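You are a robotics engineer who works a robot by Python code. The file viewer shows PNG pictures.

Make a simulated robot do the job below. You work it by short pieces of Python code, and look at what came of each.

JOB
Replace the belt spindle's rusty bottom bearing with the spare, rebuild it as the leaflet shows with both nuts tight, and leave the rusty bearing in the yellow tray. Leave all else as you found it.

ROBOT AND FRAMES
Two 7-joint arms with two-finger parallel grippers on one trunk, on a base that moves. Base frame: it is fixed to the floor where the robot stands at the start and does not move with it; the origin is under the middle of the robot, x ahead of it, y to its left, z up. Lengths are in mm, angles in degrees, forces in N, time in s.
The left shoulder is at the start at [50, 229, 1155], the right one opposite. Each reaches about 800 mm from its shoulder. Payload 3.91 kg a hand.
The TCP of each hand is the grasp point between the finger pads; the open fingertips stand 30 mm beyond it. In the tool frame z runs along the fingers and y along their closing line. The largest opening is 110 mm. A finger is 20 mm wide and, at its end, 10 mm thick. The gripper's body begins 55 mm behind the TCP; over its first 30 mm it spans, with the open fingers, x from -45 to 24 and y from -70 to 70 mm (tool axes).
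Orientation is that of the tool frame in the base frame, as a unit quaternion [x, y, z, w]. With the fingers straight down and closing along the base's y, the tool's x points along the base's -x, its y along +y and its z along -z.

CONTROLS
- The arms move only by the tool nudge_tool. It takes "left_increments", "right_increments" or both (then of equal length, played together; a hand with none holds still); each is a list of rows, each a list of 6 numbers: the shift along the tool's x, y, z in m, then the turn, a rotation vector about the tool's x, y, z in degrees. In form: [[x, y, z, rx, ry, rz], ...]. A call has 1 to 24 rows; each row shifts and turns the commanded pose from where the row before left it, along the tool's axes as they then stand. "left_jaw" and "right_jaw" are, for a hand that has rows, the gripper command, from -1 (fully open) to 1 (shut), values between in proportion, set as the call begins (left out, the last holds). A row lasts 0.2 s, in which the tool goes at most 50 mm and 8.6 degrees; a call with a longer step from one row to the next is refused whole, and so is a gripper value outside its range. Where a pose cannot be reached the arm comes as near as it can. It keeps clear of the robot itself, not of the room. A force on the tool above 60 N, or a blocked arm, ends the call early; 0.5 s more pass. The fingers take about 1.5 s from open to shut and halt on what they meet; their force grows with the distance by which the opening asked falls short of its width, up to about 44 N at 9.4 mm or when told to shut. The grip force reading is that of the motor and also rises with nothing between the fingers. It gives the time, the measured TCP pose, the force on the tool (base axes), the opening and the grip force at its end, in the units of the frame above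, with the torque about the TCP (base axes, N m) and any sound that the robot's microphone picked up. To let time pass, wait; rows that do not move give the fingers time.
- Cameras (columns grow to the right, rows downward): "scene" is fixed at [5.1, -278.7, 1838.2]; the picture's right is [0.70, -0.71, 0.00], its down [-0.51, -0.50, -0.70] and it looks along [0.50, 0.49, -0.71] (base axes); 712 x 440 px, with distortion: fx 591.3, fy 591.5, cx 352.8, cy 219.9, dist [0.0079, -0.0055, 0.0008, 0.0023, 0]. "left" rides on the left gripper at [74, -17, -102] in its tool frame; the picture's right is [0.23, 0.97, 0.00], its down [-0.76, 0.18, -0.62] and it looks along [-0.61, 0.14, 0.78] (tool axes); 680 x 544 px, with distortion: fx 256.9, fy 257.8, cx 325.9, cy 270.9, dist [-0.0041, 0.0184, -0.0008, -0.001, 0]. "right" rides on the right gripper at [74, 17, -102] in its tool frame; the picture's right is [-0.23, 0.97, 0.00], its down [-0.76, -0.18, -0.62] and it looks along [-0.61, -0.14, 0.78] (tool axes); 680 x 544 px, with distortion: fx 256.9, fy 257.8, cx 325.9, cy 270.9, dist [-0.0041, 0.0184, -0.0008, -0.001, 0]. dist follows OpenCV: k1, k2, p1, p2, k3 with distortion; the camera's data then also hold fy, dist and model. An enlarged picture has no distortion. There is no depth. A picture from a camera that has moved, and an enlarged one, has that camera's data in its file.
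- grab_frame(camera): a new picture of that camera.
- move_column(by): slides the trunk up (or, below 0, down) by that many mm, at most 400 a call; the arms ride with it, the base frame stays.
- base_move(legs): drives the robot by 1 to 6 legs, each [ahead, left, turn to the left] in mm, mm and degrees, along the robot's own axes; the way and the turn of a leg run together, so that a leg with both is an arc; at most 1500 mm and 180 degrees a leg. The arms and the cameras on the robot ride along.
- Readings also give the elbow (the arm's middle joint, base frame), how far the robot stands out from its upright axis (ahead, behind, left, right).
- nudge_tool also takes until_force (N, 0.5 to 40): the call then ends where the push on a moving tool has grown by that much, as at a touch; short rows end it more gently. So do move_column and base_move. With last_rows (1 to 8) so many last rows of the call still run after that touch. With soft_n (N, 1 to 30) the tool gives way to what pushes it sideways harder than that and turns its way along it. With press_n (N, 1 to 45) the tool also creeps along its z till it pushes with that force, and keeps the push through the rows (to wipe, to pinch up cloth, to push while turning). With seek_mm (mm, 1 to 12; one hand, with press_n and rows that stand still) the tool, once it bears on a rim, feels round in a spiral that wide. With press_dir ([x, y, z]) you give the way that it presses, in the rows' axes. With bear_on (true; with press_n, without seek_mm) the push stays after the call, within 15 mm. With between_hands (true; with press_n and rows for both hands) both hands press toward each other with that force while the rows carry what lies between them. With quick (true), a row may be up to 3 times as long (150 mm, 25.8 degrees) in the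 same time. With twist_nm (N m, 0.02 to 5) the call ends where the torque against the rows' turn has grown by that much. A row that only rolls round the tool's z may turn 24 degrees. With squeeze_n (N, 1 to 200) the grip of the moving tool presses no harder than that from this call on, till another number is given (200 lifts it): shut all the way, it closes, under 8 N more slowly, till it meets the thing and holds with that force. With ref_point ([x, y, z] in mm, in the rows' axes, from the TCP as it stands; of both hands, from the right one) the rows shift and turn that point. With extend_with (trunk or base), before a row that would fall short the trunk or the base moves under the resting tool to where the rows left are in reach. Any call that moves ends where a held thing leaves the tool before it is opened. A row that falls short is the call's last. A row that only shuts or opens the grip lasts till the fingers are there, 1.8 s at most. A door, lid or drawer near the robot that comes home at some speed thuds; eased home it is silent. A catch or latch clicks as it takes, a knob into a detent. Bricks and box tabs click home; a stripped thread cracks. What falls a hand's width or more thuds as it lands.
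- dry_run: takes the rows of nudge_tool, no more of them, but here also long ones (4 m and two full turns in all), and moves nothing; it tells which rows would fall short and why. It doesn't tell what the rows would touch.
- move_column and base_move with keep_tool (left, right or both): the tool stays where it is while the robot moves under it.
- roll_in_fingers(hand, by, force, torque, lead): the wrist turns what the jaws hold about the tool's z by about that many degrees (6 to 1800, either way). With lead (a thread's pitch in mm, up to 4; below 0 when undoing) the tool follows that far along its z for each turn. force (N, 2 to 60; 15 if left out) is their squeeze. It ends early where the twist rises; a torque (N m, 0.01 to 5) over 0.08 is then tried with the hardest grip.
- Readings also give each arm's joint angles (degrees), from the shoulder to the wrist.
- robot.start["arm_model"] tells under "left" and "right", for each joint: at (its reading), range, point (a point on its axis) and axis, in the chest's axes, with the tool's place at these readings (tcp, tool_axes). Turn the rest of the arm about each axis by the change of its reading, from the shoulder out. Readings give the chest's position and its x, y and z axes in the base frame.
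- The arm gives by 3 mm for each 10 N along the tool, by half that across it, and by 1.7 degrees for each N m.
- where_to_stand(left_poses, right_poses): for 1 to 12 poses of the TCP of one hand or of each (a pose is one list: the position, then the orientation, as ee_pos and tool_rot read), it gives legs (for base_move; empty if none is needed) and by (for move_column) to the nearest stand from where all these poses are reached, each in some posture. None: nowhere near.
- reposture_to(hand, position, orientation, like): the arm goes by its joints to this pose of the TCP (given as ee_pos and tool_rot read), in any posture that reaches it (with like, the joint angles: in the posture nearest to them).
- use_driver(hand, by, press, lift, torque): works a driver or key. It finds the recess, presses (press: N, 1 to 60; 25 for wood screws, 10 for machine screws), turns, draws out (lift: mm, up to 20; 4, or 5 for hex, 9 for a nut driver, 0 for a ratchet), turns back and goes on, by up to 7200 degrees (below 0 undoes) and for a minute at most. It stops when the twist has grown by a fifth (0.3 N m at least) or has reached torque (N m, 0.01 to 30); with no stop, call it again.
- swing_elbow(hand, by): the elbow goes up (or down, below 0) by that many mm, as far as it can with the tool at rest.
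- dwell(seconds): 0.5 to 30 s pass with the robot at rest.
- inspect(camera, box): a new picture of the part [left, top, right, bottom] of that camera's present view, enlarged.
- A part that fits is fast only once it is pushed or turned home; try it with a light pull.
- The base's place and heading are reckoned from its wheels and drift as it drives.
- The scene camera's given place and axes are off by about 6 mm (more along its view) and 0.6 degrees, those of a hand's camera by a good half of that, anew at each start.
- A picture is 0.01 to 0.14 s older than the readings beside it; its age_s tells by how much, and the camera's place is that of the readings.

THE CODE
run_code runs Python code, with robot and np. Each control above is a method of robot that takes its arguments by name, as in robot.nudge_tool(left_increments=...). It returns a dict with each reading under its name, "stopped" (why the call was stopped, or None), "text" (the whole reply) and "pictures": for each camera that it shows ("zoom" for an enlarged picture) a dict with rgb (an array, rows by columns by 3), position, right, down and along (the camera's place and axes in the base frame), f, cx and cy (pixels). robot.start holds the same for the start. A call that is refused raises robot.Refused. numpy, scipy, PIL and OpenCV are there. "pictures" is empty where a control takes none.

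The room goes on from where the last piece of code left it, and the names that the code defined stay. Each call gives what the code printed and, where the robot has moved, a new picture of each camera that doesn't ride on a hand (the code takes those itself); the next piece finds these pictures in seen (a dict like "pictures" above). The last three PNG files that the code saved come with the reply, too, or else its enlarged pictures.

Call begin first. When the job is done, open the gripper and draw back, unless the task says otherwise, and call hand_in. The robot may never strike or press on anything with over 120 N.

Request:
begin()

```text
The code runs in /workdir/runs/start0.
t: 0.0
left_ee_pos: [311.6, 328.2, 1073.6]
left_tool_rot: [-0.001, 1.0, 0.0, 0.0]
left_ft_force: [0.6, 0.2, 0.0]
left_ft_torque: [0.0, 0.02, -0.03]
left_gripper_width: 110.2
left_grip_force: 0.0
left_joint angles: [-10.9, 105.1, 27.8, 128.9, 111.8, -93.0, 44.7]
left_elbow: [85.3, 524.5, 1238.6]
right_ee_pos: [414.5, 40.8, 1014.5]
right_tool_rot: [0.001, 1.0, 0.0, -0.001]
right_ft_force: [-0.5, -0.7, 0.4]
right_ft_torque: [0.04, 0.0, -0.02]
right_gripper_width: 110.1
right_grip_force: 0.1
right_joint angles: [101.8, 8.4, -94.6, 91.1, -78.4, 87.0, -98.0]
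right_elbow: [354.0, -254.7, 1215.8]
trunk travel left (down, up): [-375.0, 128.0]
robot x, y, heading: [-0.9, 0.1, -0.0]
stands out: [460.0, 295.0, 596.0, 307.0]
chest position: [0.3, 0.1, 1154.9]
chest axes: [[1.0, 0.0, 0.0], [0.0, 1.0, 0.0], [0.0, 0.0, 1.0]]
at 0 s; pictures: scene
```

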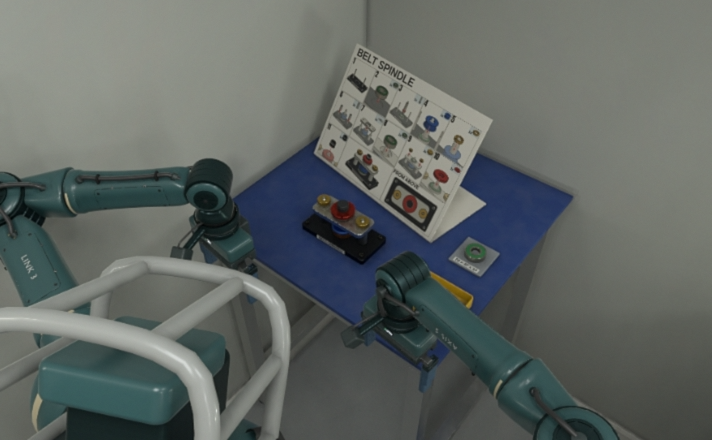

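```python
from PIL import Image
import json
print(robot.start.keys())
print(robot.start['arm_model'])
def save(p,name):
    Image.fromarray(p['rgb']).save(name)
r=robot.inspect(camera='scene',box=[305,35,505,250]); save(r['pictures']['zoom'],'a.png'); print(r['text'])
r=robot.inspect(camera='scene',box=[290,180,400,275]); save(r['pictures']['zoom'],'b.png')
r=robot.inspect(camera='scene',box=[400,220,520,330]); save(r['pictures']['zoom'],'c.png')
```

```text
dict_keys(['stopped', 'text', 't', 'left_ee_pos', 'left_tool_rot', 'left_ft_force', 'left_ft_torque', 'left_gripper_width', 'left_grip_force', 'left_joint angles', 'left_elbow', 'right_ee_pos', 'right_tool_rot', 'right_ft_force', 'right_ft_torque', 'right_gripper_width', 'right_grip_force', 'right_joint angles', 'right_elbow', 'trunk travel left (down, up)', 'robot x, y, heading', 'stands out', 'chest position', 'chest axes', 'pictures', 'arm_model'])
{'left': {'at': [-10.94, 105.11, 27.83, 128.91, 111.83, -93.05, 44.67], 'range': [[-66.0, 170.0], [-23.0, 147.0], [-147.0, 147.0], [2.0, 144.0], [-164.0, 164.0], [-115.0, 115.0], [-172.0, 172.0]], 'point': [[50.0, 164.6, 0.0], [50.0, 229.0, 0.0], [54.6, 318.8, 23.8], [84.4, 525.9, 84.8], [165.4, 472.1, 97.3], [310.5, 329.1, 108.2], [310.5, 329.1, 53.2]], 'axis': [[0.0, -1.0, 0.0], [0.9818, 0.0, -0.1898], [-0.0495, -0.9654, -0.2559], [0.2963, 0.2305, -0.9269], [-0.7112, 0.701, -0.053], [-0.702, -0.7122, -0.0004], [-0.0002, -0.0003, 1.0]], 'slides': [False, False, False, False, False, False, False], 'tcp': [310.6, 329.1, -81.8], 'tool_axes': [[-1.0, -0.0014, -0.0002], [-0.0014, 1.0, 0.0003], [0.0002, 0.0003, -1.0]]}, 'right': {'at': [101.83, 8.38, -94.57, 91.09, -78.36, 87.02, -98.0], 'range': [[-66.0, 170.0], [-23.0, 147.0], [-147.0, 147.0], [2.0, 144.0], [-164.0, 164.0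], [-115.0, 115.0], [-172.0, 172.0]], 'point': [[50.0, -164.6, 0.0], [50.0, -229.0, 0.0], [140.1, -242.6, 18.9], [353.3, -254.5, 61.9], [386.2, -162.1, 61.0], [414.8, 39.6, 50.4], [414.9, 39.6, -4.6]], 'axis': [[0.0, -1.0, 0.0], [0.2051, 0.0, -0.9788], [0.9683, -0.1458, 0.2029], [-0.193, 0.0788, 0.978], [0.1402, 0.9888, -0.0519], [-0.9901, 0.1404, -0.0004], [0.0004, -0.0001, -1.0]], 'slides': [False, False, False, False, False, False, False], 'tcp': [414.9, 39.6, -139.6], 'tool_axes': [[-1.0, 0.0012, -0.0004], [0.0012, 1.0, -0.0001], [0.0004, -0.0001, -1.0]]}}
2.06 times; it has an f, cx and cy of its own
at 0 s; pictures: a.png, b.png, c.png
```

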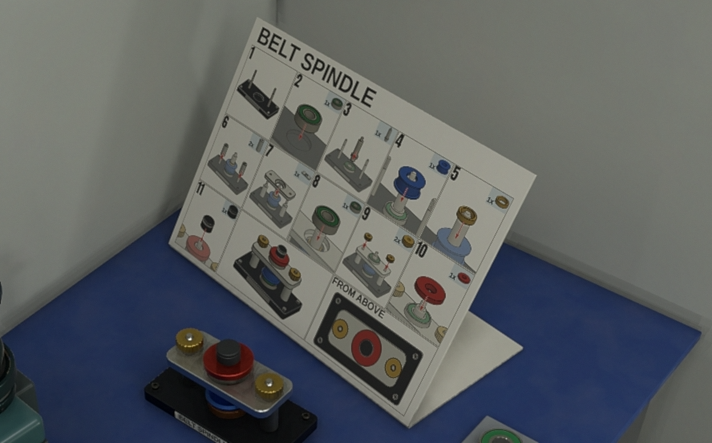

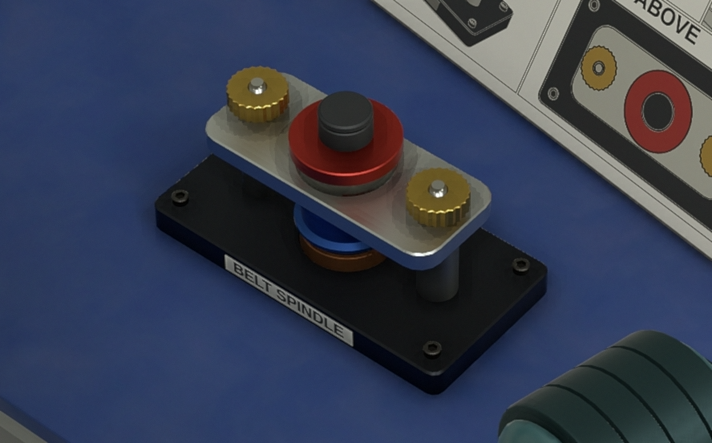

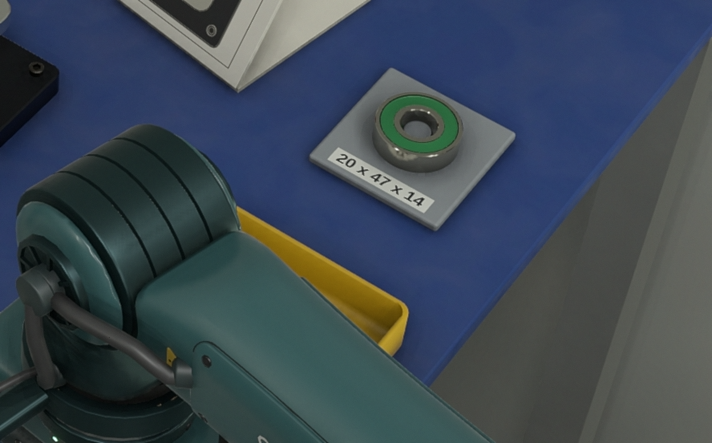

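```python
r=robot.inspect(camera='scene',box=[325,50,425,125]); save(r['pictures']['zoom'],'a.png'); print(r['text'])
r=robot.inspect(camera='scene',box=[385,85,495,170]); save(r['pictures']['zoom'],'b.png')
r=robot.inspect(camera='scene',box=[310,95,420,195]); save(r['pictures']['zoom'],'c.png')
```

```text
5.89 times; it has an f, cx and cy of its own
at 0 s; pictures: a.png, b.png, c.png
```

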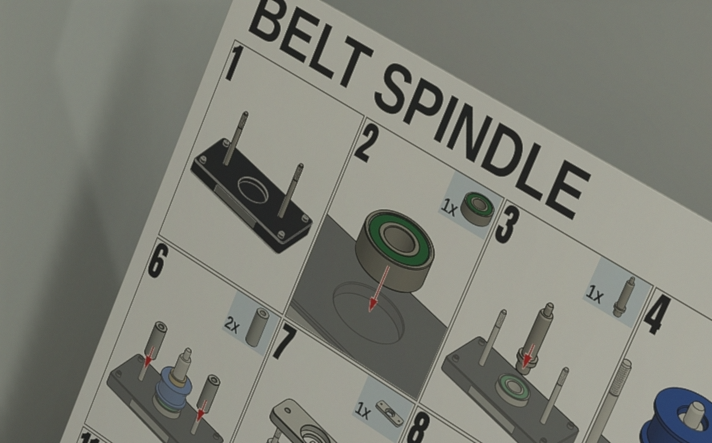

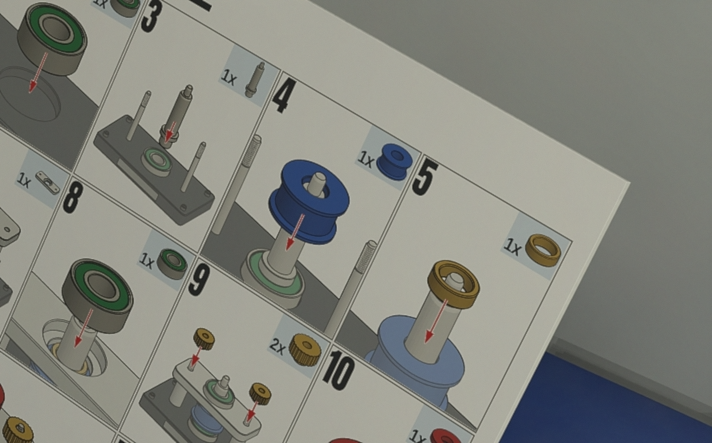

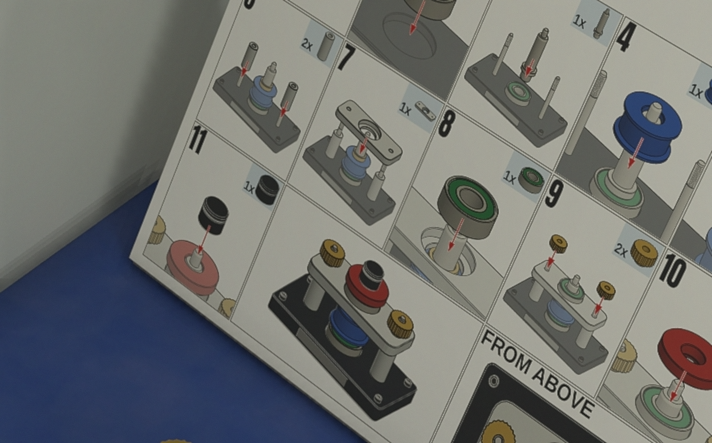

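```python
r=robot.inspect(camera='scene',box=[365,130,475,240]); save(r['pictures']['zoom'],'a.png'); print(r['text'])
r=robot.grab_frame(camera='left'); save(r['pictures']['left'],'b.png'); print(r['text']); print({k:v for k,v in r['pictures']['left'].items() if k!='rgb'})
r=robot.grab_frame(camera='right'); save(r['pictures']['right'],'c.png'); print({k:v for k,v in r['pictures']['right'].items() if k!='rgb'})
print({k:v for k,v in robot.start['pictures']['scene'].items() if k!='rgb'})
```

```text
4.02 times; it has an f, cx and cy of its own
taken
{'position': array([ 237.7,  311.2, 1174.6]), 'right': array([-2.274e-01,  9.738e-01, -1.000e-04]), 'down': array([0.7614, 0.1779, 0.6234]), 'along': array([ 0.6071,  0.1417, -0.7819]), 'f': 256.9, 'cx': 325.9, 'cy': 270.9, 'fy': 257.8, 'dist': array([-0.0041,  0.0184, -0.0008, -0.001 ,  0.    ]), 'model': 'radial', 'age_s': 0.045}
{'position': array([ 341.1,   56.2, 1117.7]), 'right': array([ 0.228 ,  0.9737, -0.0018]), 'down': array([ 0.762 , -0.1773,  0.6227]), 'along': array([ 0.606 , -0.1434, -0.7824]), 'f': 256.9, 'cx': 325.9, 'cy': 270.9, 'fy': 257.8, 'dist': array([-0.0041,  0.0184, -0.0008, -0.001 ,  0.    ]), 'model': 'radial', 'age_s': 0.046}
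{'position': array([   5.1, -278.7, 1838.2]), 'right': array([ 0.7047, -0.7095,  0.    ]), 'down': array([-0.5053, -0.5019, -0.702 ]), 'along': array([ 0.4981,  0.4947, -0.7122]), 'f': 591.3, 'cx': 352.8, 'cy': 219.9, 'fy': 591.5, 'dist': array([ 0.0079, -0.0055,  0.0008,  0.0023,  0.    ]), 'model': 'radial', 'age_s': 0.123}
at 0 s; pictures: a.png, b.png, c.png
```

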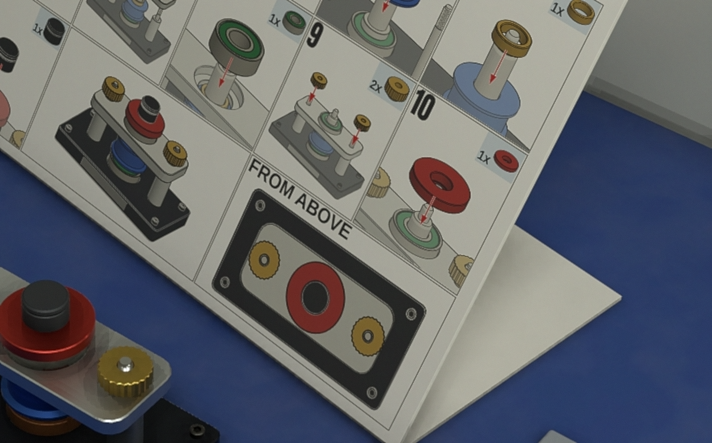

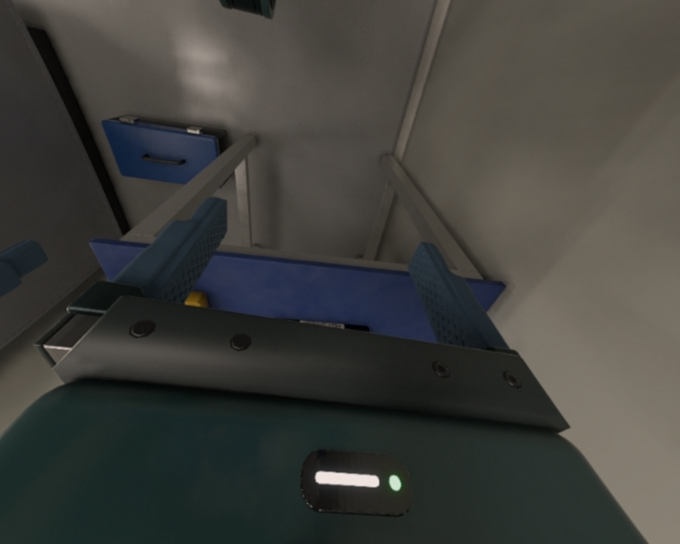

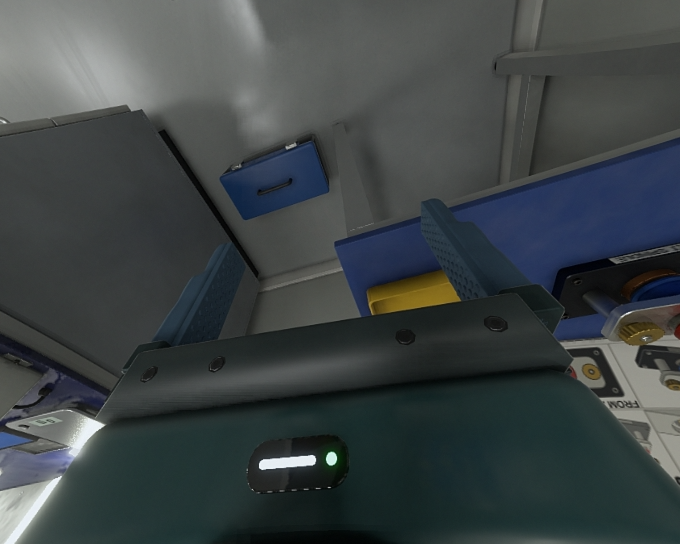

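```python
import cv2
from scipy.spatial.transform import Rotation as Rot
np.set_printoptions(precision=2,suppress=True,linewidth=160)
def Kof(p):
    return np.array([[p['f'],0,p['cx']],[0,p.get('fy',p['f']),p['cy']],[0,0,1.]]), np.array(p.get('dist',np.zeros(5)),float)
def Rof(p): return np.array([p['right'],p['down'],p['along']],float)
def ray(p,u,v):
    K,d=Kof(p); q=cv2.undistortPoints(np.array([[[u,v]]],float),K,d)[0,0]
    w=Rof(p).T@np.array([q[0],q[1],1]); return np.array(p['position'],float), w/np.linalg.norm(w)
def onz(p,u,v,z):
    o,w=ray(p,u,v); return o+w*(z-o[2])/w[2]
def proj(p,X):
    X=np.atleast_2d(np.array(X,float)); K,d=Kof(p); c=(X-p['position'])@Rof(p).T
    return cv2.projectPoints(c,np.zeros(3),np.zeros(3),K,d)[0][:,0]
def tri(obs):
    A=np.zeros((3,3));b=np.zeros(3);rs=[]
    for p,u,v in obs:
        o,w=ray(p,u,v);M=np.eye(3)-np.outer(w,w);A+=M;b+=M@o;rs.append((o,M))
    X=np.linalg.solve(A,b); return X,[round(float(np.linalg.norm(M@(X-o))),1) for o,M in rs]
S0=robot.start['pictures']['scene']
R0=r['pictures']['right']
L0=robot.grab_frame(camera='left')['pictures']['left']
print('nut right',tri([(S0,363,220),(R0,641,338)]))
print('table corner',tri([(S0,420,368),(R0,336,243)]))
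r=robot.inspect(camera='right',box=[520,220,680,380]); save(r['pictures']['zoom'],'a.png'); Z=r['pictures']['zoom']; print({k:v for k,v in Z.items() if k!='rgb'}, Z['rgb'].shape)
```

```text
nut right (array([648.12, 331.98, 938.66]), [2.0, 2.0])
table corner (array([491.03,  32.44, 880.61]), [1.2, 1.2])
{'position': array([ 341.1,   56.2, 1117.7]), 'right': array([ 0.23,  0.97, -0.  ]), 'down': array([ 0.76, -0.18,  0.62]), 'along': array([ 0.61, -0.14, -0.78]), 'f': 882.4, 'cx': -489.6, 'cy': 173.1, 'age_s': 0.046} (545, 680, 3)
at 0 s; pictures: a.png
```

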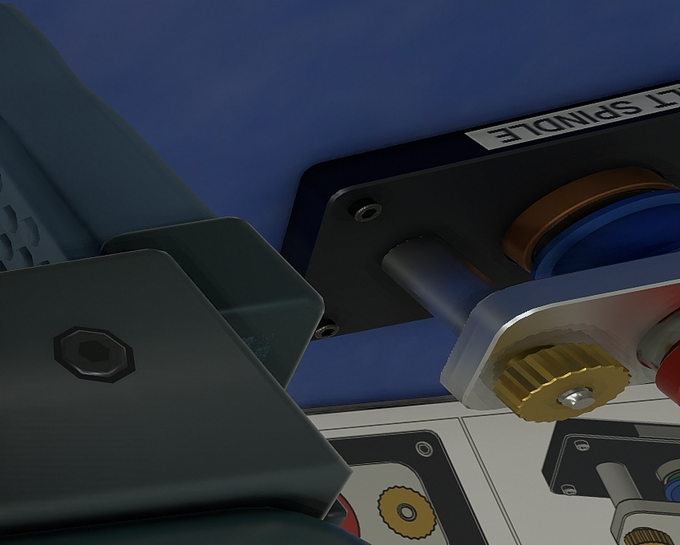

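```python
for z in (850,870):
  print(z)
  for n,(u,v) in dict(tfr=(420,368),tbr=(574,196),tfl=(236,197),leafL=(314,153),leafR=(432,242),leafBack=(486,204),spare=(474,256),baseFR=(361,264),baseFL=(303,227),baseBR=(385,243),tray=(470,310)).items():
    print(n,onz(S0,u,v,z))
print('bolt',tri([(S0,290+433/4.66+ (0-0),180+349/4.66),(Z,366,211)]))
r=robot.inspect(camera='scene',box=[290,180,400,275]); ZS=r['pictures']['zoom']
print('boltFR',tri([(ZS,433,348),(Z,366,211)]))
print('boltBR',tri([(ZS,521,265),(Z,325,329)]))
print('studR',tri([(ZS,437,186),(Z,575,400)]))
```

```text
850
tfr [507.9   42.88 850.  ]
tbr [1134.03   83.29  850.  ]
tfl [550.91 665.48 850.  ]
leafL [800.   655.35 850.  ]
leafR [772.65 231.26 850.  ]
leafBack [960.23 218.26 850.  ]
spare [805.51 138.82 850.  ]
baseFR [612.86 299.68 850.  ]
baseFL [598.4  473.41 850.  ]
baseBR [695.51 304.51 850.  ]
tray [681.62  56.88 850.  ]
870
tfr [497.72  36.37 870.  ]
tbr [1111.18   75.96  870.  ]
tfl [539.86 646.37 870.  ]
leafL [783.91 636.45 870.  ]
leafR [757.12 220.94 870.  ]
leafBack [940.9 208.2 870. ]
spare [789.31 130.37 870.  ]
baseFR [600.56 287.97 870.  ]
baseFL [586.4  458.19 870.  ]
baseBR [681.54 292.7  870.  ]
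tray [667.92  50.09 870.  ]
bolt (array([617.85, 276.41, 892.29]), [25.9, 25.9])
boltFR (array([610.69, 300.71, 881.92]), [3.1, 3.1])
boltBR (array([680.81, 310.69, 877.83]), [3.3, 3.3])
studR (array([644.09, 330.44, 942.84]), [2.3, 2.3])
at 0 s; pictures: 013_zoom.png
```

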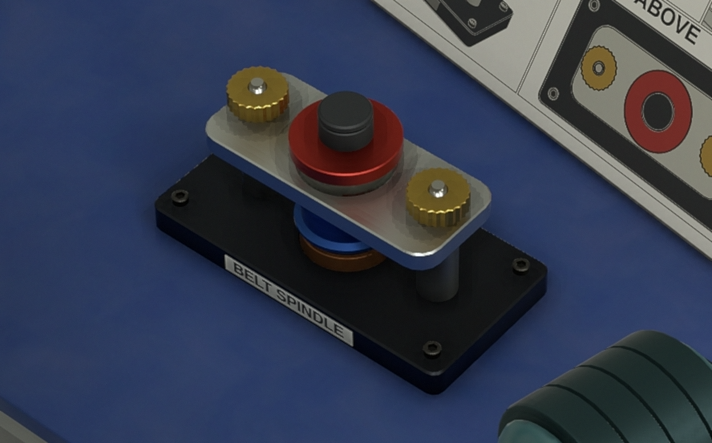

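```python
for uv in [(447,0),(420,100),(398,160),(372,255)]: print('wall L',onz(L0,*uv,0), onz(L0,*uv,80))
print('leg L',onz(L0,388,158,0),'leg R',onz(L0,250,138,0), onz(R0,338,126,0), onz(R0,498,66,0))
print('box',[onz(R0,*uv,100) for uv in [(220,178),(314,141),(329,193),(245,220)]])
print('cab',[onz(R0,*uv,0) for uv in [(165,130),(260,278)]])
down=[0,1,0,0]
poses=[[640,385,z]+down for z in (880,1060)]+[[797,135,880]+down,[620,100,900]+down,[680,580,880]+down,[560,560,880]+down,[700,230,880]+down]
print(robot.where_to_stand(left_poses=poses))
```

```text
wall L [  8.06 649.04   0.  ] [ 23.7  626.03  80.  ]
wall L [258.95 685.4    0.  ] [257.5  659.91  80.  ]
wall L [479.32 690.14   0.  ] [462.87 664.33  80.  ]
wall L [981.26 748.73   0.  ] [930.61 718.93  80.  ]
leg L [481.5  644.64   0.  ] leg R [538.85  59.22   0.  ] [528.01  58.35   0.  ] [482.77 617.84   0.  ]
box [array([ 582.33, -429.66,  100.  ]), array([538.12, -35.76, 100.  ]), array([738.14, -25.61, 100.  ]), array([ 773.13, -410.35,  100.  ])]
cab [array([ 392.68, -595.05,    0.  ]), array([1172.06, -525.38,    0.  ])]
{'stopped': None, 'text': 'legs: [[150.0, 75.0, 0.0], [0.0, 0.0, -30.0]]\nby: -100.0', 'legs': [[150.0, 75.0, 0.0], [0.0, 0.0, -30.0]], 'by': -100.0, 'pictures': {}}
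at 0 s; pictures: scene
```

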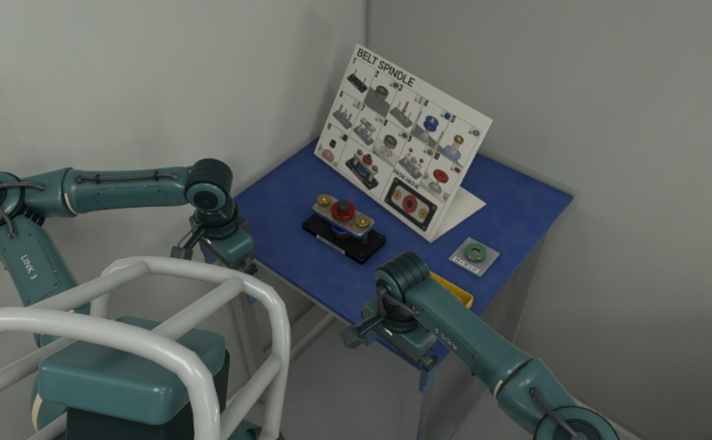

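```python
print('box',[tri([(L0,*a),(R0,*b)]) for a,b in [((103,121),(220,178)),((217,135),(314,141)),((123,177),(245,220))]])
ST={'r':robot.start}
def upd(r):
    if 'left_ee_pos' in r: ST['r']=r
    return r
def pose(h):
    r=ST['r']; return np.array(r[h+'_ee_pos'],float), Rot.from_quat(r[h+'_tool_rot'])
def Rz(a): return Rot.from_euler('z',a,degrees=True)
def Rx(a): return Rot.from_euler('x',a,degrees=True)
def Ry(a): return Rot.from_euler('y',a,degrees=True)
DOWN=Rot.from_quat([0,1,0,0])
def D(yaw=0): return Rz(yaw)*DOWN
def rows_between(p0,R0_,p1,R1,step=30,astep=6,nmin=1):
    rv=(R0_.inv()*R1).as_rotvec(); d=np.array(p1,float)-p0
    n=max(nmin,int(np.ceil(np.linalg.norm(d)/step)),int(np.ceil(np.degrees(np.linalg.norm(rv))/astep)))
    rows=[];Rc=R0_
    for i in range(n):
        rows.append([float(x) for x in list(Rc.inv().apply(d/n)/1000)+list(np.degrees(rv/n))]); Rc=Rc*Rot.from_rotvec(rv/n)
    return rows
def show(h,r=None):
    r=r or ST['r']; p=np.array(r[h+'_ee_pos']); R=Rot.from_quat(r[h+'_tool_rot'])
    e=(R*DOWN.inv()).as_euler('xyz',degrees=True)
    print(h,'p',p,'rpy',e,'F',r[h+'_ft_force'],'T',r[h+'_ft_torque'],'w',r[h+'_gripper_width'],'g',r[h+'_grip_force'],'stop',r['stopped'])
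def nudge(h,rows,jaw=None,**kw):
    a={h+'_increments':rows}
    if jaw is not None: a[h+'_jaw']=float(jaw)
    return upd(robot.nudge_tool(**a,**kw))
def goto(h,p1,R1=None,step=30,astep=6,jaw=None,quiet=False,**kw):
    p0,R0_=pose(h); R1=R0_ if R1 is None else R1
    rows=rows_between(p0,R0_,p1,R1,step,astep)
    for i in range(0,len(rows),24):
        r=nudge(h,rows[i:i+24],jaw,**kw)
        if r['stopped']: break
    if not quiet or r['stopped']: show(h)
    return r
def dry(h,p1,R1=None):
    p0,R0_=pose(h); R1=R0_ if R1 is None else R1
    rows=rows_between(p0,R0_,p1,R1,60,12)
    return robot.dry_run(**{h+'_increments':rows})['text']
def grab(c,name=None):
    p=robot.grab_frame(camera=c)['pictures'][c]
    if name: save(p,name)
    return p
def zoom(c,box,name=None):
    p=robot.inspect(camera=c,box=[int(round(b)) for b in box])['pictures']['zoom']
    if name: save(p,name)
    return p
print(dry('right',[380,0,1080],Ry(35)*DOWN))
print((Ry(35)*DOWN).apply([0,0,1]))
```

```text
box [(array([ 577.95, -420.66,  118.79]), [0.1, 0.1]), (array([532.73, -36.04, 109.33]), [3.7, 3.7]), (array([ 757.33, -389.37,  144.24]), [3.0, 3.0])]
every row is in reach
[-0.57  0.   -0.82]
at 0 s; pictures: scene
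```

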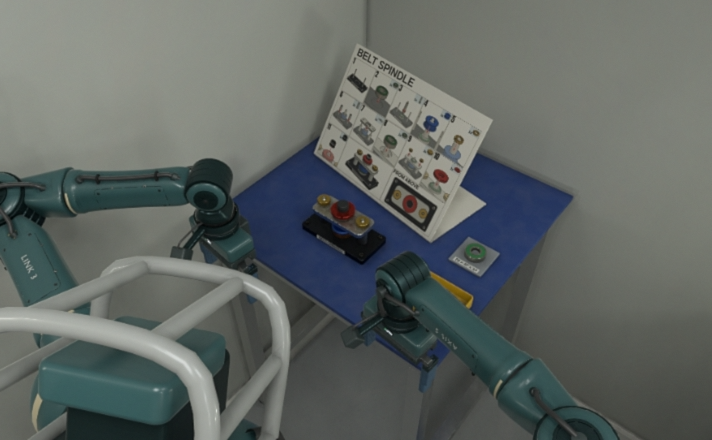

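```python
goto('right',[380,0,1080],Ry(35)*DOWN)
print(ST['r']['text'])
R1=grab('right','a.png')
```

```text
right p [ 380.7   -1.8 1080.7] rpy [ 0.08 34.8   0.27] F [0.1, -1.0, -0.6] T [0.03, 0.01, -0.01] w 110.1 g 0.1 stop None
t: 1.7
left_ee_pos: [311.7, 328.2, 1073.4]
left_tool_rot: [-0.001, 1.0, 0.0, 0.0]
left_ft_force: [0.7, 0.0, 1.1]
left_ft_torque: [0.01, -0.02, 0.01]
left_gripper_width: 110.2
left_grip_force: 0.1
left_joint angles: [-10.9, 105.1, 27.8, 128.9, 111.8, -93.0, 44.7]
left_elbow: [85.3, 524.5, 1238.6]
right_ee_pos: [380.7, -1.8, 1080.7]
right_tool_rot: [-0.002, 0.954, 0.0, -0.299]
right_ft_force: [0.1, -1.0, -0.6]
right_ft_torque: [0.03, 0.01, -0.01]
right_gripper_width: 110.1
right_grip_force: 0.1
right_joint angles: [100.4, 11.1, -89.6, 77.5, -47.4, 106.8, -107.0]
right_elbow: [354.5, -270.3, 1213.8]
right joints allow a turn about the tool's z of: [310.0, -70.0]
trunk travel left (down, up): [-375.0, 128.0]
robot x, y, heading: [-0.9, 0.1, -0.0]
stands out: [543.0, 295.0, 596.0, 327.0]
chest position: [0.4, 0.1, 1154.9]
chest axes: [[1.0, 0.0, -0.0002], [0.0, 1.0, 0.0], [0.0002, 0.0, 1.0]]
at 2 s; pictures: scene, a.png
```

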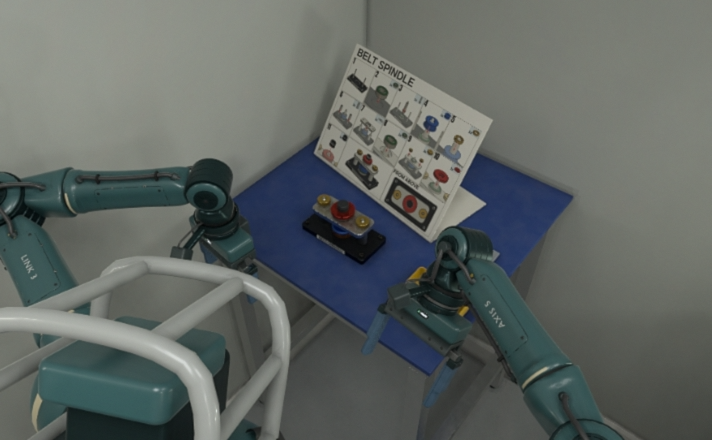

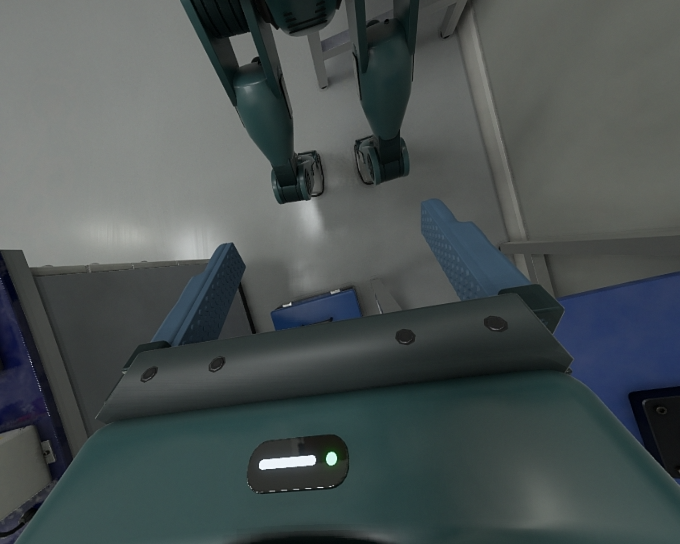

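```python
print(onz(R1,295,203,0),onz(R1,385,183,0),onz(R1,295,203,150))
goto('right',[340,-60,1080],DOWN)
r=upd(robot.base_move(legs=[[190,0,0]])); print(r['text'])
print({k:v for k,v in grab('scene').items() if k!='rgb'})
```

```text
[ 101.47 -241.83    0.  ] [101.06 181.55   0.  ] [ 135.75 -209.94  150.  ]
right p [ 339.3  -60.3 1080.6] rpy [ 0.23 -0.23 -0.34] F [-0.1, -0.6, 0.2] T [-0.02, 0.02, 0.02] w 110.1 g 0.1 stop None
t: 5.2
left_ee_pos: [501.0, 326.3, 1072.8]
left_tool_rot: [0.001, 1.0, 0.0, 0.0]
left_ft_force: [-0.3, -0.7, -0.6]
left_ft_torque: [0.0, -0.03, -0.01]
left_gripper_width: 110.2
left_grip_force: 0.0
left_joint angles: [-11.0, 105.1, 27.8, 129.0, 111.7, -93.0, 44.7]
left_elbow: [277.3, 522.9, 1238.1]
right_ee_pos: [528.8, -62.4, 1080.3]
right_tool_rot: [0.003, 1.0, 0.001, 0.001]
right_ft_force: [1.0, 0.0, -0.5]
right_ft_torque: [0.01, 0.01, 0.01]
right_gripper_width: 110.1
right_grip_force: 0.1
right_joint angles: [112.3, 28.6, -90.7, 116.9, -68.0, 90.0, -91.6]
right_elbow: [499.6, -358.7, 1261.6]
trunk travel left (down, up): [-376.0, 127.0]
robot x, y, heading: [190.2, 0.2, -0.1]
stands out: [388.0, 295.0, 596.0, 415.0]
chest position: [189.5, -2.0, 1155.2]
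chest axes: [[1.0, -0.0026, -0.0003], [0.0026, 1.0, 0.0], [0.0003, 0.0, 1.0]]
{'position': array([   5.1, -278.7, 1838.2]), 'right': array([ 0.7 , -0.71,  0.  ]), 'down': array([-0.51, -0.5 , -0.7 ]), 'along': array([ 0.5 ,  0.49, -0.71]), 'f': 591.3, 'cx': 352.8, 'cy': 219.9, 'fy': 591.5, 'dist': array([ 0.01, -0.01,  0.  ,  0.  ,  0.  ]), 'model': 'radial', 'age_s': 0.063}
at 5 s; pictures: scene
```

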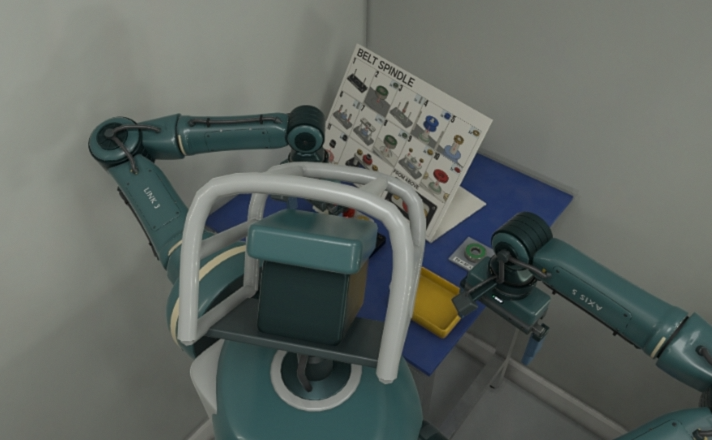

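```python
goto('left',[640,385,1080],D(5))
print(ST['r']['left_joint angles'],ST['r']['left_elbow'],ST['r']['stands out'])
V=[]
p=grab('left','a.png'); V.append((p,ST['r']))
c=proj(p,[640,385,920])[0]
z=zoom('left',[c[0]-110,c[1]-88,c[0]+110,c[1]+88],'b.png')
```

```text
left p [ 639.   383.6 1082.8] rpy [-0.11  0.12  4.93] F [0.4, 0.1, -0.6] T [0.02, 0.03, 0.0] w 110.2 g 0.1 stop None
[-33.0, 124.3, 32.1, 94.2, 118.0, -82.8, 26.4] [351.7, 479.6, 1299.5] [495.0, 295.0, 550.0, 415.0]
at 7 s; pictures: scene, a.png, b.png
```

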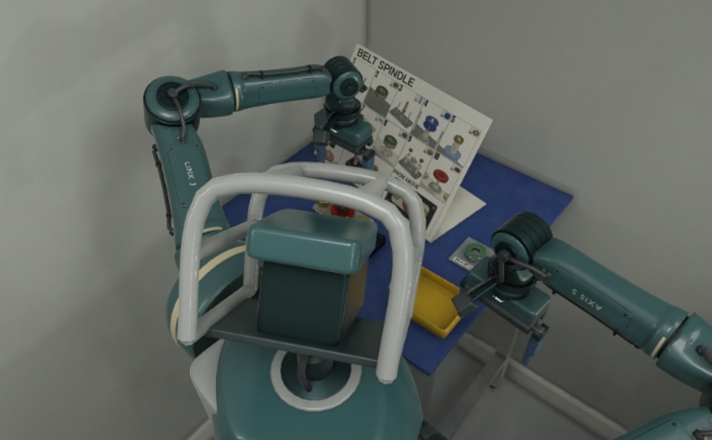

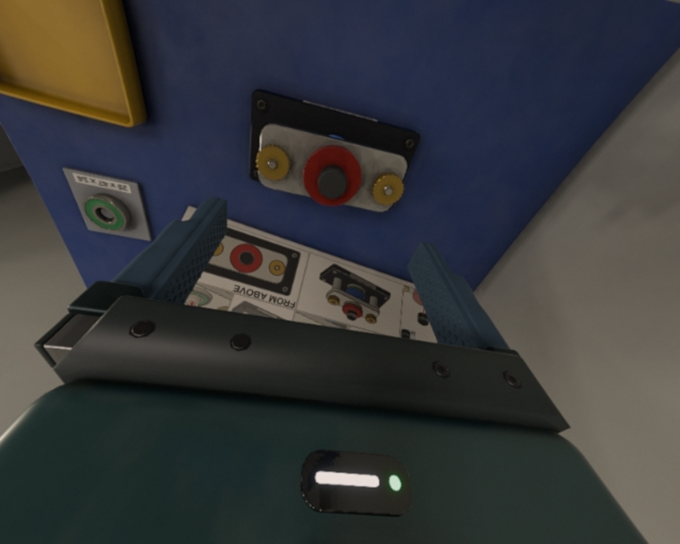

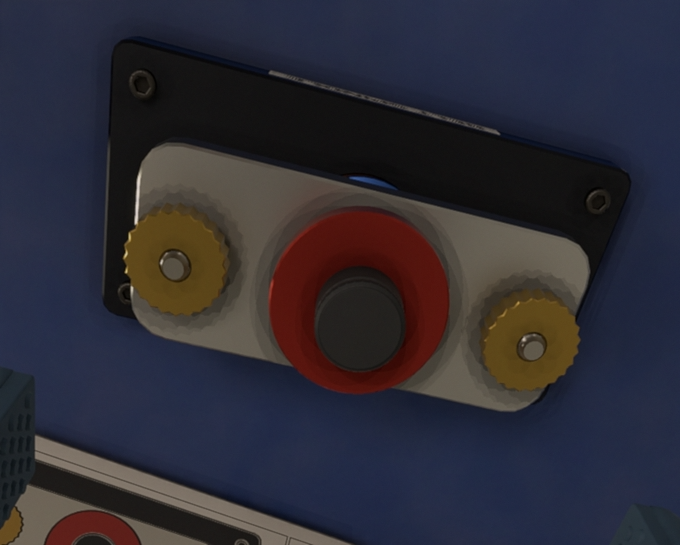

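```python
def zoom_at(c,X,half=110,name=None):
    p=grab(c); u,v=proj(p,X)[0]
    hw,hh=half,half*0.8
    u=min(max(u,hw),680-hw); v=min(max(v,hh),544-hh)
    return zoom(c,[u-hw,v-hh,u+hw,v+hh],name)
CV=[]
def calview():
    z=zoom_at('left',[640,385,915],125); CV.append(dict(z=z,full=grab('left'),pose=pose('left')))
calview()
for P,R in [([640,385,1060],D(-40)),([640,385,1070],D(-85)),([640,385,1060],D(-125)),([600,400,1080],D(-60)),([640,385,1060],D(50)),([640,385,1060],D(95)),([640,385,1070],D(130))]:
    t=dry('left',P,R)
    if 'every row' not in t: print(P,t); continue
    goto('left',P,R,astep=8); print(ST['r']['left_joint angles'],ST['r']['stands out']); calview()
def montage(ims,cols,name,size=None):
    ims=[cv2.resize(i,size,interpolation=cv2.INTER_AREA) if size else i for i in ims]
    h,w=ims[0].shape[:2]; rows=(len(ims)+cols-1)//cols
    M=np.zeros((rows*h,cols*w,3),np.uint8)
    for k,i in enumerate(ims): M[k//cols*h:k//cols*h+i.shape[0],k%cols*w:k%cols*w+i.shape[1]]=i[:h,:w]
    Image.fromarray(M).save(name)
montage([c['z']['rgb'] for c in CV],3,'a.png',(453,363))
```

```text
left p [ 641.5  386.5 1056.8] rpy [  0.25  -0.03 -39.88] F [0.5, 0.6, -0.2] T [0.03, 0.0, 0.01] w 110.2 g 0.0 stop None
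[-37.7, 121.3, 35.9, 95.6, 113.5, -81.9, -16.8] [504.0, 295.0, 559.0, 415.0]
left p [ 638.7  386.3 1071.6] rpy [  0.08  -0.08 -85.06] F [-0.7, 0.1, 0.1] T [-0.01, 0.0, 0.0] w 110.2 g 0.1 stop None
[-39.8, 119.4, 41.9, 95.1, 111.8, -86.2, -61.0] [519.0, 295.0, 563.0, 415.0]
left p [ 642.2  384.9 1059.9] rpy [  -0.31    0.16 -125.08] F [0.1, 0.1, -0.5] T [0.01, -0.03, -0.02] w 110.2 g 0.1 stop None
[-43.0, 118.9, 44.1, 95.1, 110.2, -86.0, -100.4] [515.0, 295.0, 563.0, 415.0]
left p [ 598.8  399.3 1079.7] rpy [ -0.04  -0.16 -59.59] F [-0.2, 0.1, -0.2] T [-0.01, -0.02, -0.03] w 110.2 g 0.0 stop None
[-30.6, 111.8, 37.9, 102.5, 109.5, -90.9, -34.6] [474.0, 295.0, 581.0, 415.0]
left p [ 640.1  384.7 1059.3] rpy [-0.31  0.14 49.9 ] F [0.1, -0.1, 0.3] T [0.02, 0.0, 0.02] w 110.2 g 0.1 stop None
[-34.2, 124.1, 30.1, 95.4, 117.3, -79.1, 71.4] [510.0, 295.0, 551.0, 415.0]
left p [ 639.9  384.5 1059.8] rpy [ 0.07 -0.25 95.03] F [-0.7, -0.1, -0.4] T [0.01, 0.0, -0.01] w 110.2 g 0.0 stop None
[-31.0, 128.1, 23.6, 95.5, 121.4, -75.6, 114.8] [520.0, 295.0, 539.0, 415.0]
left p [ 640.1  386.4 1069.9] rpy [  0.15  -0.31 129.79] F [-0.4, -1.1, -0.6] T [0.02, 0.01, 0.02] w 110.2 g 0.0 stop None
[-28.0, 131.9, 18.7, 94.7, 126.2, -73.8, 146.5] [536.0, 295.0, 526.0, 415.0]
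at 20 s; pictures: scene, a.png
```

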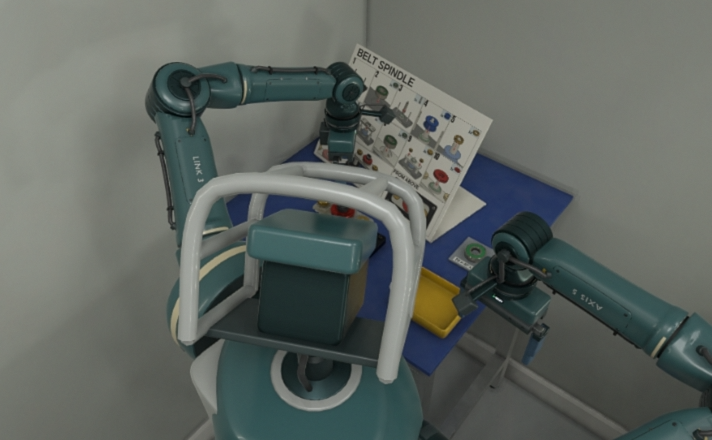

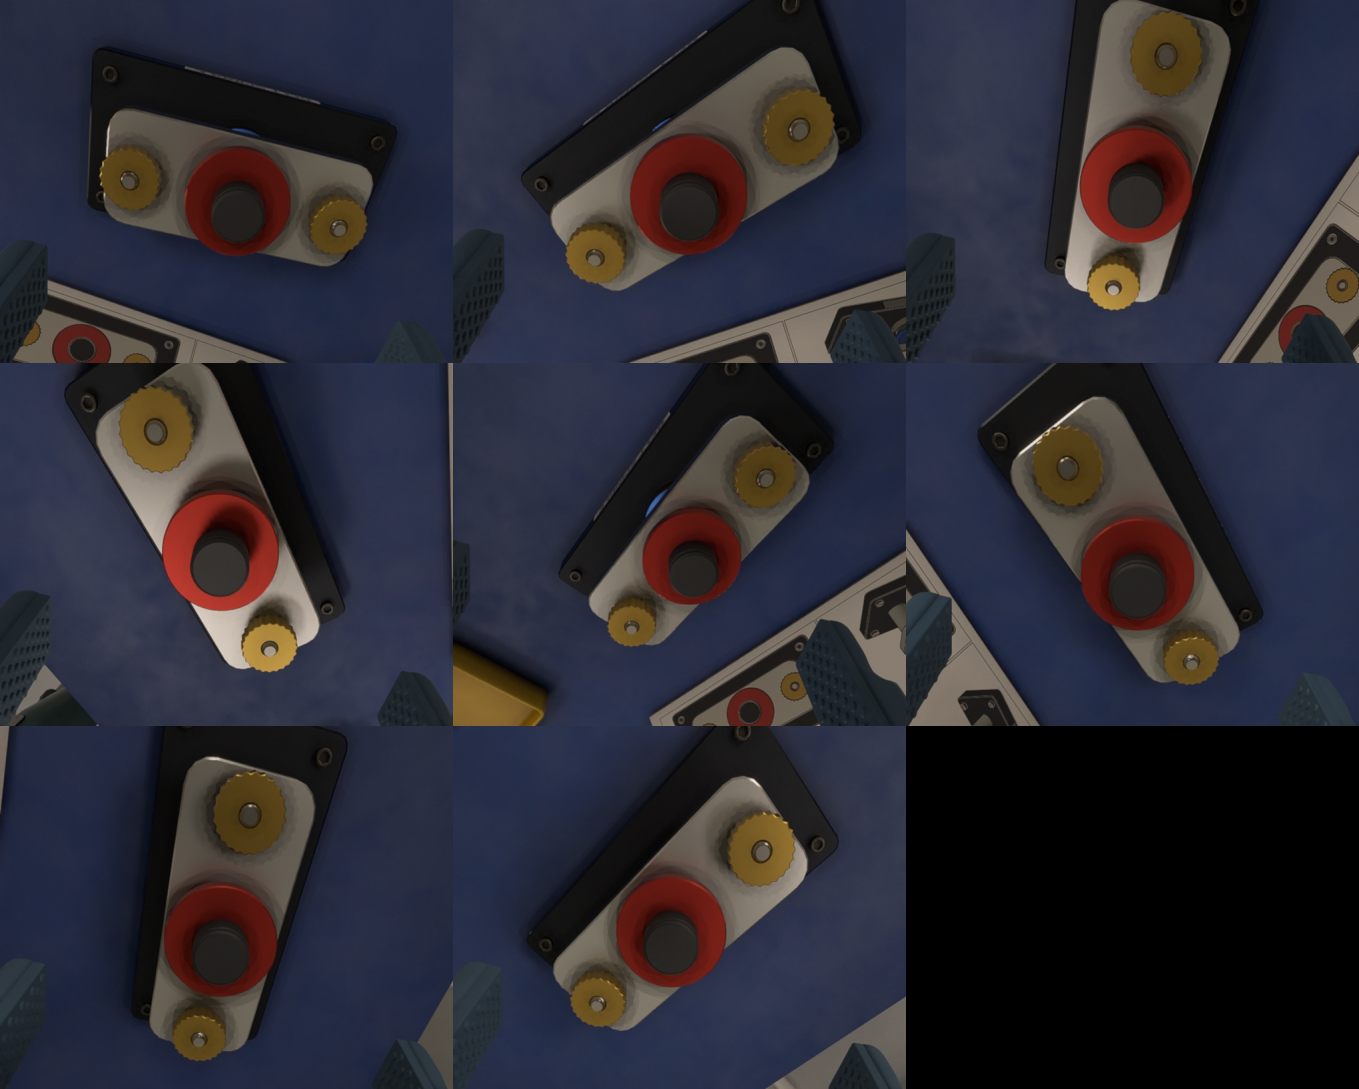

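```python
from scipy.optimize import least_squares
obs0=[dict(sR=(129,181),sL=(339,229),FR=(110,74),FL=(378,143)),
dict(sR=(595,258),sL=(800,130),FR=(542,185),BL=(843,134)),
dict(sR=(1113,289),sL=(1166,56),FR=(1060,263)),
dict(sL=(155,431),sR=(270,650),FL=(89,402),BR=(327,608)),
dict(sR=(632,628),sL=(766,478),FR=(575,576),BL=(814,450)),
dict(sR=(1067,467),sL=(1191,662),BR=(1000,440),FL=(1245,615)),
dict(sR=(250,815),sL=(199,1040),FR=(324,757)),
dict(sR=(762,852),sL=(598,1004),FR=(818,844),BL=(545,944))]
OB=[]
for k,o in enumerate(obs0):
    h,w=CV[k]['z']['rgb'].shape[:2]
    for n,(u,v) in o.items(): OB.append([k,n,(u-k%3*453+.5)*w/453-.5,(v-k//3*363+.5)*h/363-.5])
names=['sR','sL','FR','FL','BR','BL']
P0={n:tri([(CV[k]['z'],u,v) for k,m,u,v in OB if m==n]) for n in names}
for n in names: print(n,P0[n])
def corr(p,m,dp=None):
    # m: camera-frame shift (3) and rotvec deg (3)
    q=dict(p); R=Rof(p); U,_,Vt=np.linalg.svd(R); R=U@Vt
    q['position']=np.array(p['position'])+R.T@m[:3]
    R2=(R.T@Rot.from_rotvec(np.radians(m[3:6])).as_matrix())
    if dp is not None:
        q['position']=q['position']+dp[:3]; R2=Rot.from_rotvec(np.radians(dp[3:])).as_matrix()@R2
    q['right'],q['down'],q['along']=R2.T
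    return q
def BA(OB,names,P0,sp=0.7,sr=0.1,spx=1.0):
    nv=len(CV)
    def res(x):
        m=x[:6]; P=x[6:6+3*len(names)].reshape(-1,3); dp=x[6+3*len(names):].reshape(-1,6)
        cams=[corr(CV[k]['z'],m,dp[k]) for k in range(nv)]
        r=[(proj(cams[k],P[names.index(n)])[0]-(u,v))/spx for k,n,u,v in OB]
        return np.concatenate(r+[m[:3]/3,m[3:]/0.4,(dp[:,:3]/sp).ravel(),(dp[:,3:]/sr).ravel()])
    x0=np.concatenate([np.zeros(6)]+[P0[n] for n in names]+[np.zeros(6*nv)])
    s=least_squares(res,x0); x=s.x
    C=np.linalg.inv(s.jac.T@s.jac); sd=np.sqrt(np.diag(C))
    P=dict(zip(names,x[6:6+3*len(names)].reshape(-1,3)))
    print('mount',x[:6],'sd',sd[:6],'rms px',np.sqrt(np.mean(s.fun[:2*len(OB)]**2))*spx,'sdP',sd[6:9])
    return x[:6],P,x[6+3*len(names):].reshape(-1,6)
m,P,dp=BA(OB,names,{n:P0[n][0] for n in names}); print(P); print(dp)
m_,P_,dp_=BA(OB,names,{n:P0[n][0] for n in names},0.05,0.01); print(P_)
print(CV[0]['z']['position'],CV[0]['z']['right'].tolist(), CV[0]['pose'][0])
```

```text
sR (array([645.1 , 337.25, 950.07]), [0.3, 0.9, 0.8, 0.5, 1.0, 0.7, 1.3, 0.8])
sL (array([634.97, 444.38, 949.39]), [0.6, 0.9, 0.7, 0.3, 1.1, 0.5, 1.0, 1.3])
FR (array([614.25, 311.05, 888.11]), [0.4, 1.2, 1.0, 0.6, 1.3, 1.3])
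FL (array([600.14, 464.26, 887.85]), [0.5, 0.4, 0.2])
BR (array([680.47, 316.65, 887.22]), [0.2, 0.2])
BL (array([665.93, 471.07, 886.46]), [0.5, 0.8, 0.5])
mount [ 0.31 -0.47 -0.42  0.03 -0.11  0.08] sd [0.72 2.27 2.57 0.27 0.25 0.3 ] rms px 0.4226801631064006 sdP [0.48 0.97 5.12]
{'sR': array([645.01, 336.77, 948.  ]), 'sL': array([635.07, 444.92, 947.38]), 'FR': array([613.89, 310.17, 885.32]), 'FL': array([599.76, 465.35, 885.06]), 'BR': array([680.57, 316.53, 884.85]), 'BL': array([666.49, 471.96, 884.38])}
[[-0.16  0.07 -0.32 -0.01 -0.    0.02]
 [ 0.01  0.63 -0.2   0.04  0.   -0.  ]
 [ 0.04 -0.51  0.24 -0.07 -0.02  0.04]
 [-0.03  0.18  0.04  0.04  0.02  0.01]
 [-0.1  -0.55  0.22 -0.01 -0.01 -0.03]
 [-0.01  0.55 -0.2   0.03  0.01  0.01]
 [-0.12 -0.91  0.16 -0.09  0.02  0.  ]
 [ 0.37  0.54  0.07  0.06 -0.01 -0.05]]
mount [ 1.76 -2.18 -2.41 -0.44 -0.6   0.52] sd [0.53 1.98 2.38 0.21 0.17 0.21] rms px 1.4629819663200758 sdP [0.26 0.33 3.23]
{'sR': array([644.52, 336.21, 947.54]), 'sL': array([635.71, 445.56, 946.61]), 'FR': array([613.05, 310.55, 886.57]), 'FL': array([600.75, 465.8 , 885.37]), 'BR': array([680.05, 315.21, 884.75]), 'BL': array([667.27, 471.47, 884.78])}
[ 567.6  360.7 1183.8] [-0.3103, 0.9507, 0.0006] [ 639.   383.6 1082.8]
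at 20 s; pictures: none, as the robot has not moved
```

```python
goto('left',[640,385,1080],D(5),astep=8)
for P_,R in [([560,300,1060],D(5)),([540,470,1060],D(5)),([560,385,1010],Rz(5)*Ry(-35)*DOWN),([640,290,1040],Rx(30)*D(40)),([680,400,1130],D(5)),([640,390,1030],D(5))]:
    t=dry('left',P_,R)
    if 'every row' not in t: print(P_,t); continue
    if P_[0]==560 and P_[1]==385: pass
    goto('left',[P_[0],P_[1],max(P_[2],1060)],R,astep=8,quiet=True)
    if P_[2]<1060: goto('left',P_,R,quiet=True)
    show('left'); print(ST['r']['left_joint angles'],ST['r']['stands out']); calview()
    if P_[2]<1060: goto('left',[P_[0],P_[1],1060],R,quiet=True)
montage([c['z']['rgb'] for c in CV[8:]],2,'a.png')
```

```text
left p [ 639.7  385.8 1079.1] rpy [-0.35 -0.21  4.82] F [0.5, 0.2, -0.1] T [0.01, 0.04, -0.02] w 110.2 g 0.0 stop None
left p [ 560.3  295.3 1060.2] rpy [ 0.33 -0.36  5.16] F [0.2, 0.6, 0.3] T [-0.02, 0.01, -0.04] w 110.2 g 0.0 stop None
[-28.4, 120.2, 35.7, 120.2, 114.2, -80.1, 49.7] [417.0, 295.0, 565.0, 415.0]
left p [ 537.4  471.9 1059.6] rpy [-0.45  0.13  5.04] F [-0.4, 0.2, 0.3] T [-0.01, 0.0, 0.01] w 110.2 g 0.0 stop None
[-8.2, 89.2, 26.5, 106.4, 95.1, -107.8, 22.3] [393.0, 295.0, 594.0, 415.0]
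left p [ 555.9  385.  1009.6] rpy [ -0.16 -34.94   5.1 ] F [-0.6, 0.1, 0.0] T [-0.04, 0.0, 0.03] w 110.2 g 0.1 stop None
[-16.9, 63.3, 34.0, 138.0, 61.4, -90.1, 34.1] [397.0, 295.0, 583.0, 415.0]
left p [ 640.5  288.5 1038.6] rpy [ 23.75 -19.03  36.06] F [-0.6, -1.3, 0.8] T [0.03, 0.02, 0.05] w 110.2 g 0.1 stop None
[-50.8, 143.1, 46.8, 104.8, 98.5, -91.7, 94.2] [505.0, 295.0, 477.0, 415.0]
left p [ 680.6  399.6 1131.7] rpy [-0.24 -0.22  5.04] F [-0.2, 0.0, 0.3] T [-0.02, -0.03, 0.0] w 110.2 g 0.0 stop None
[-47.4, 125.6, 55.6, 77.3, 112.3, -96.9, 22.2] [536.0, 295.0, 540.0, 415.0]
left p [ 642.8  390.7 1030.7] rpy [0.36 0.33 5.16] F [0.3, -0.6, 0.3] T [0.02, 0.03, -0.06] w 110.2 g 0.1 stop None
[-49.9, 116.0, 49.3, 95.8, 105.9, -85.3, 30.3] [498.0, 295.0, 569.0, 415.0]
at 36 s; pictures: scene, a.png
```

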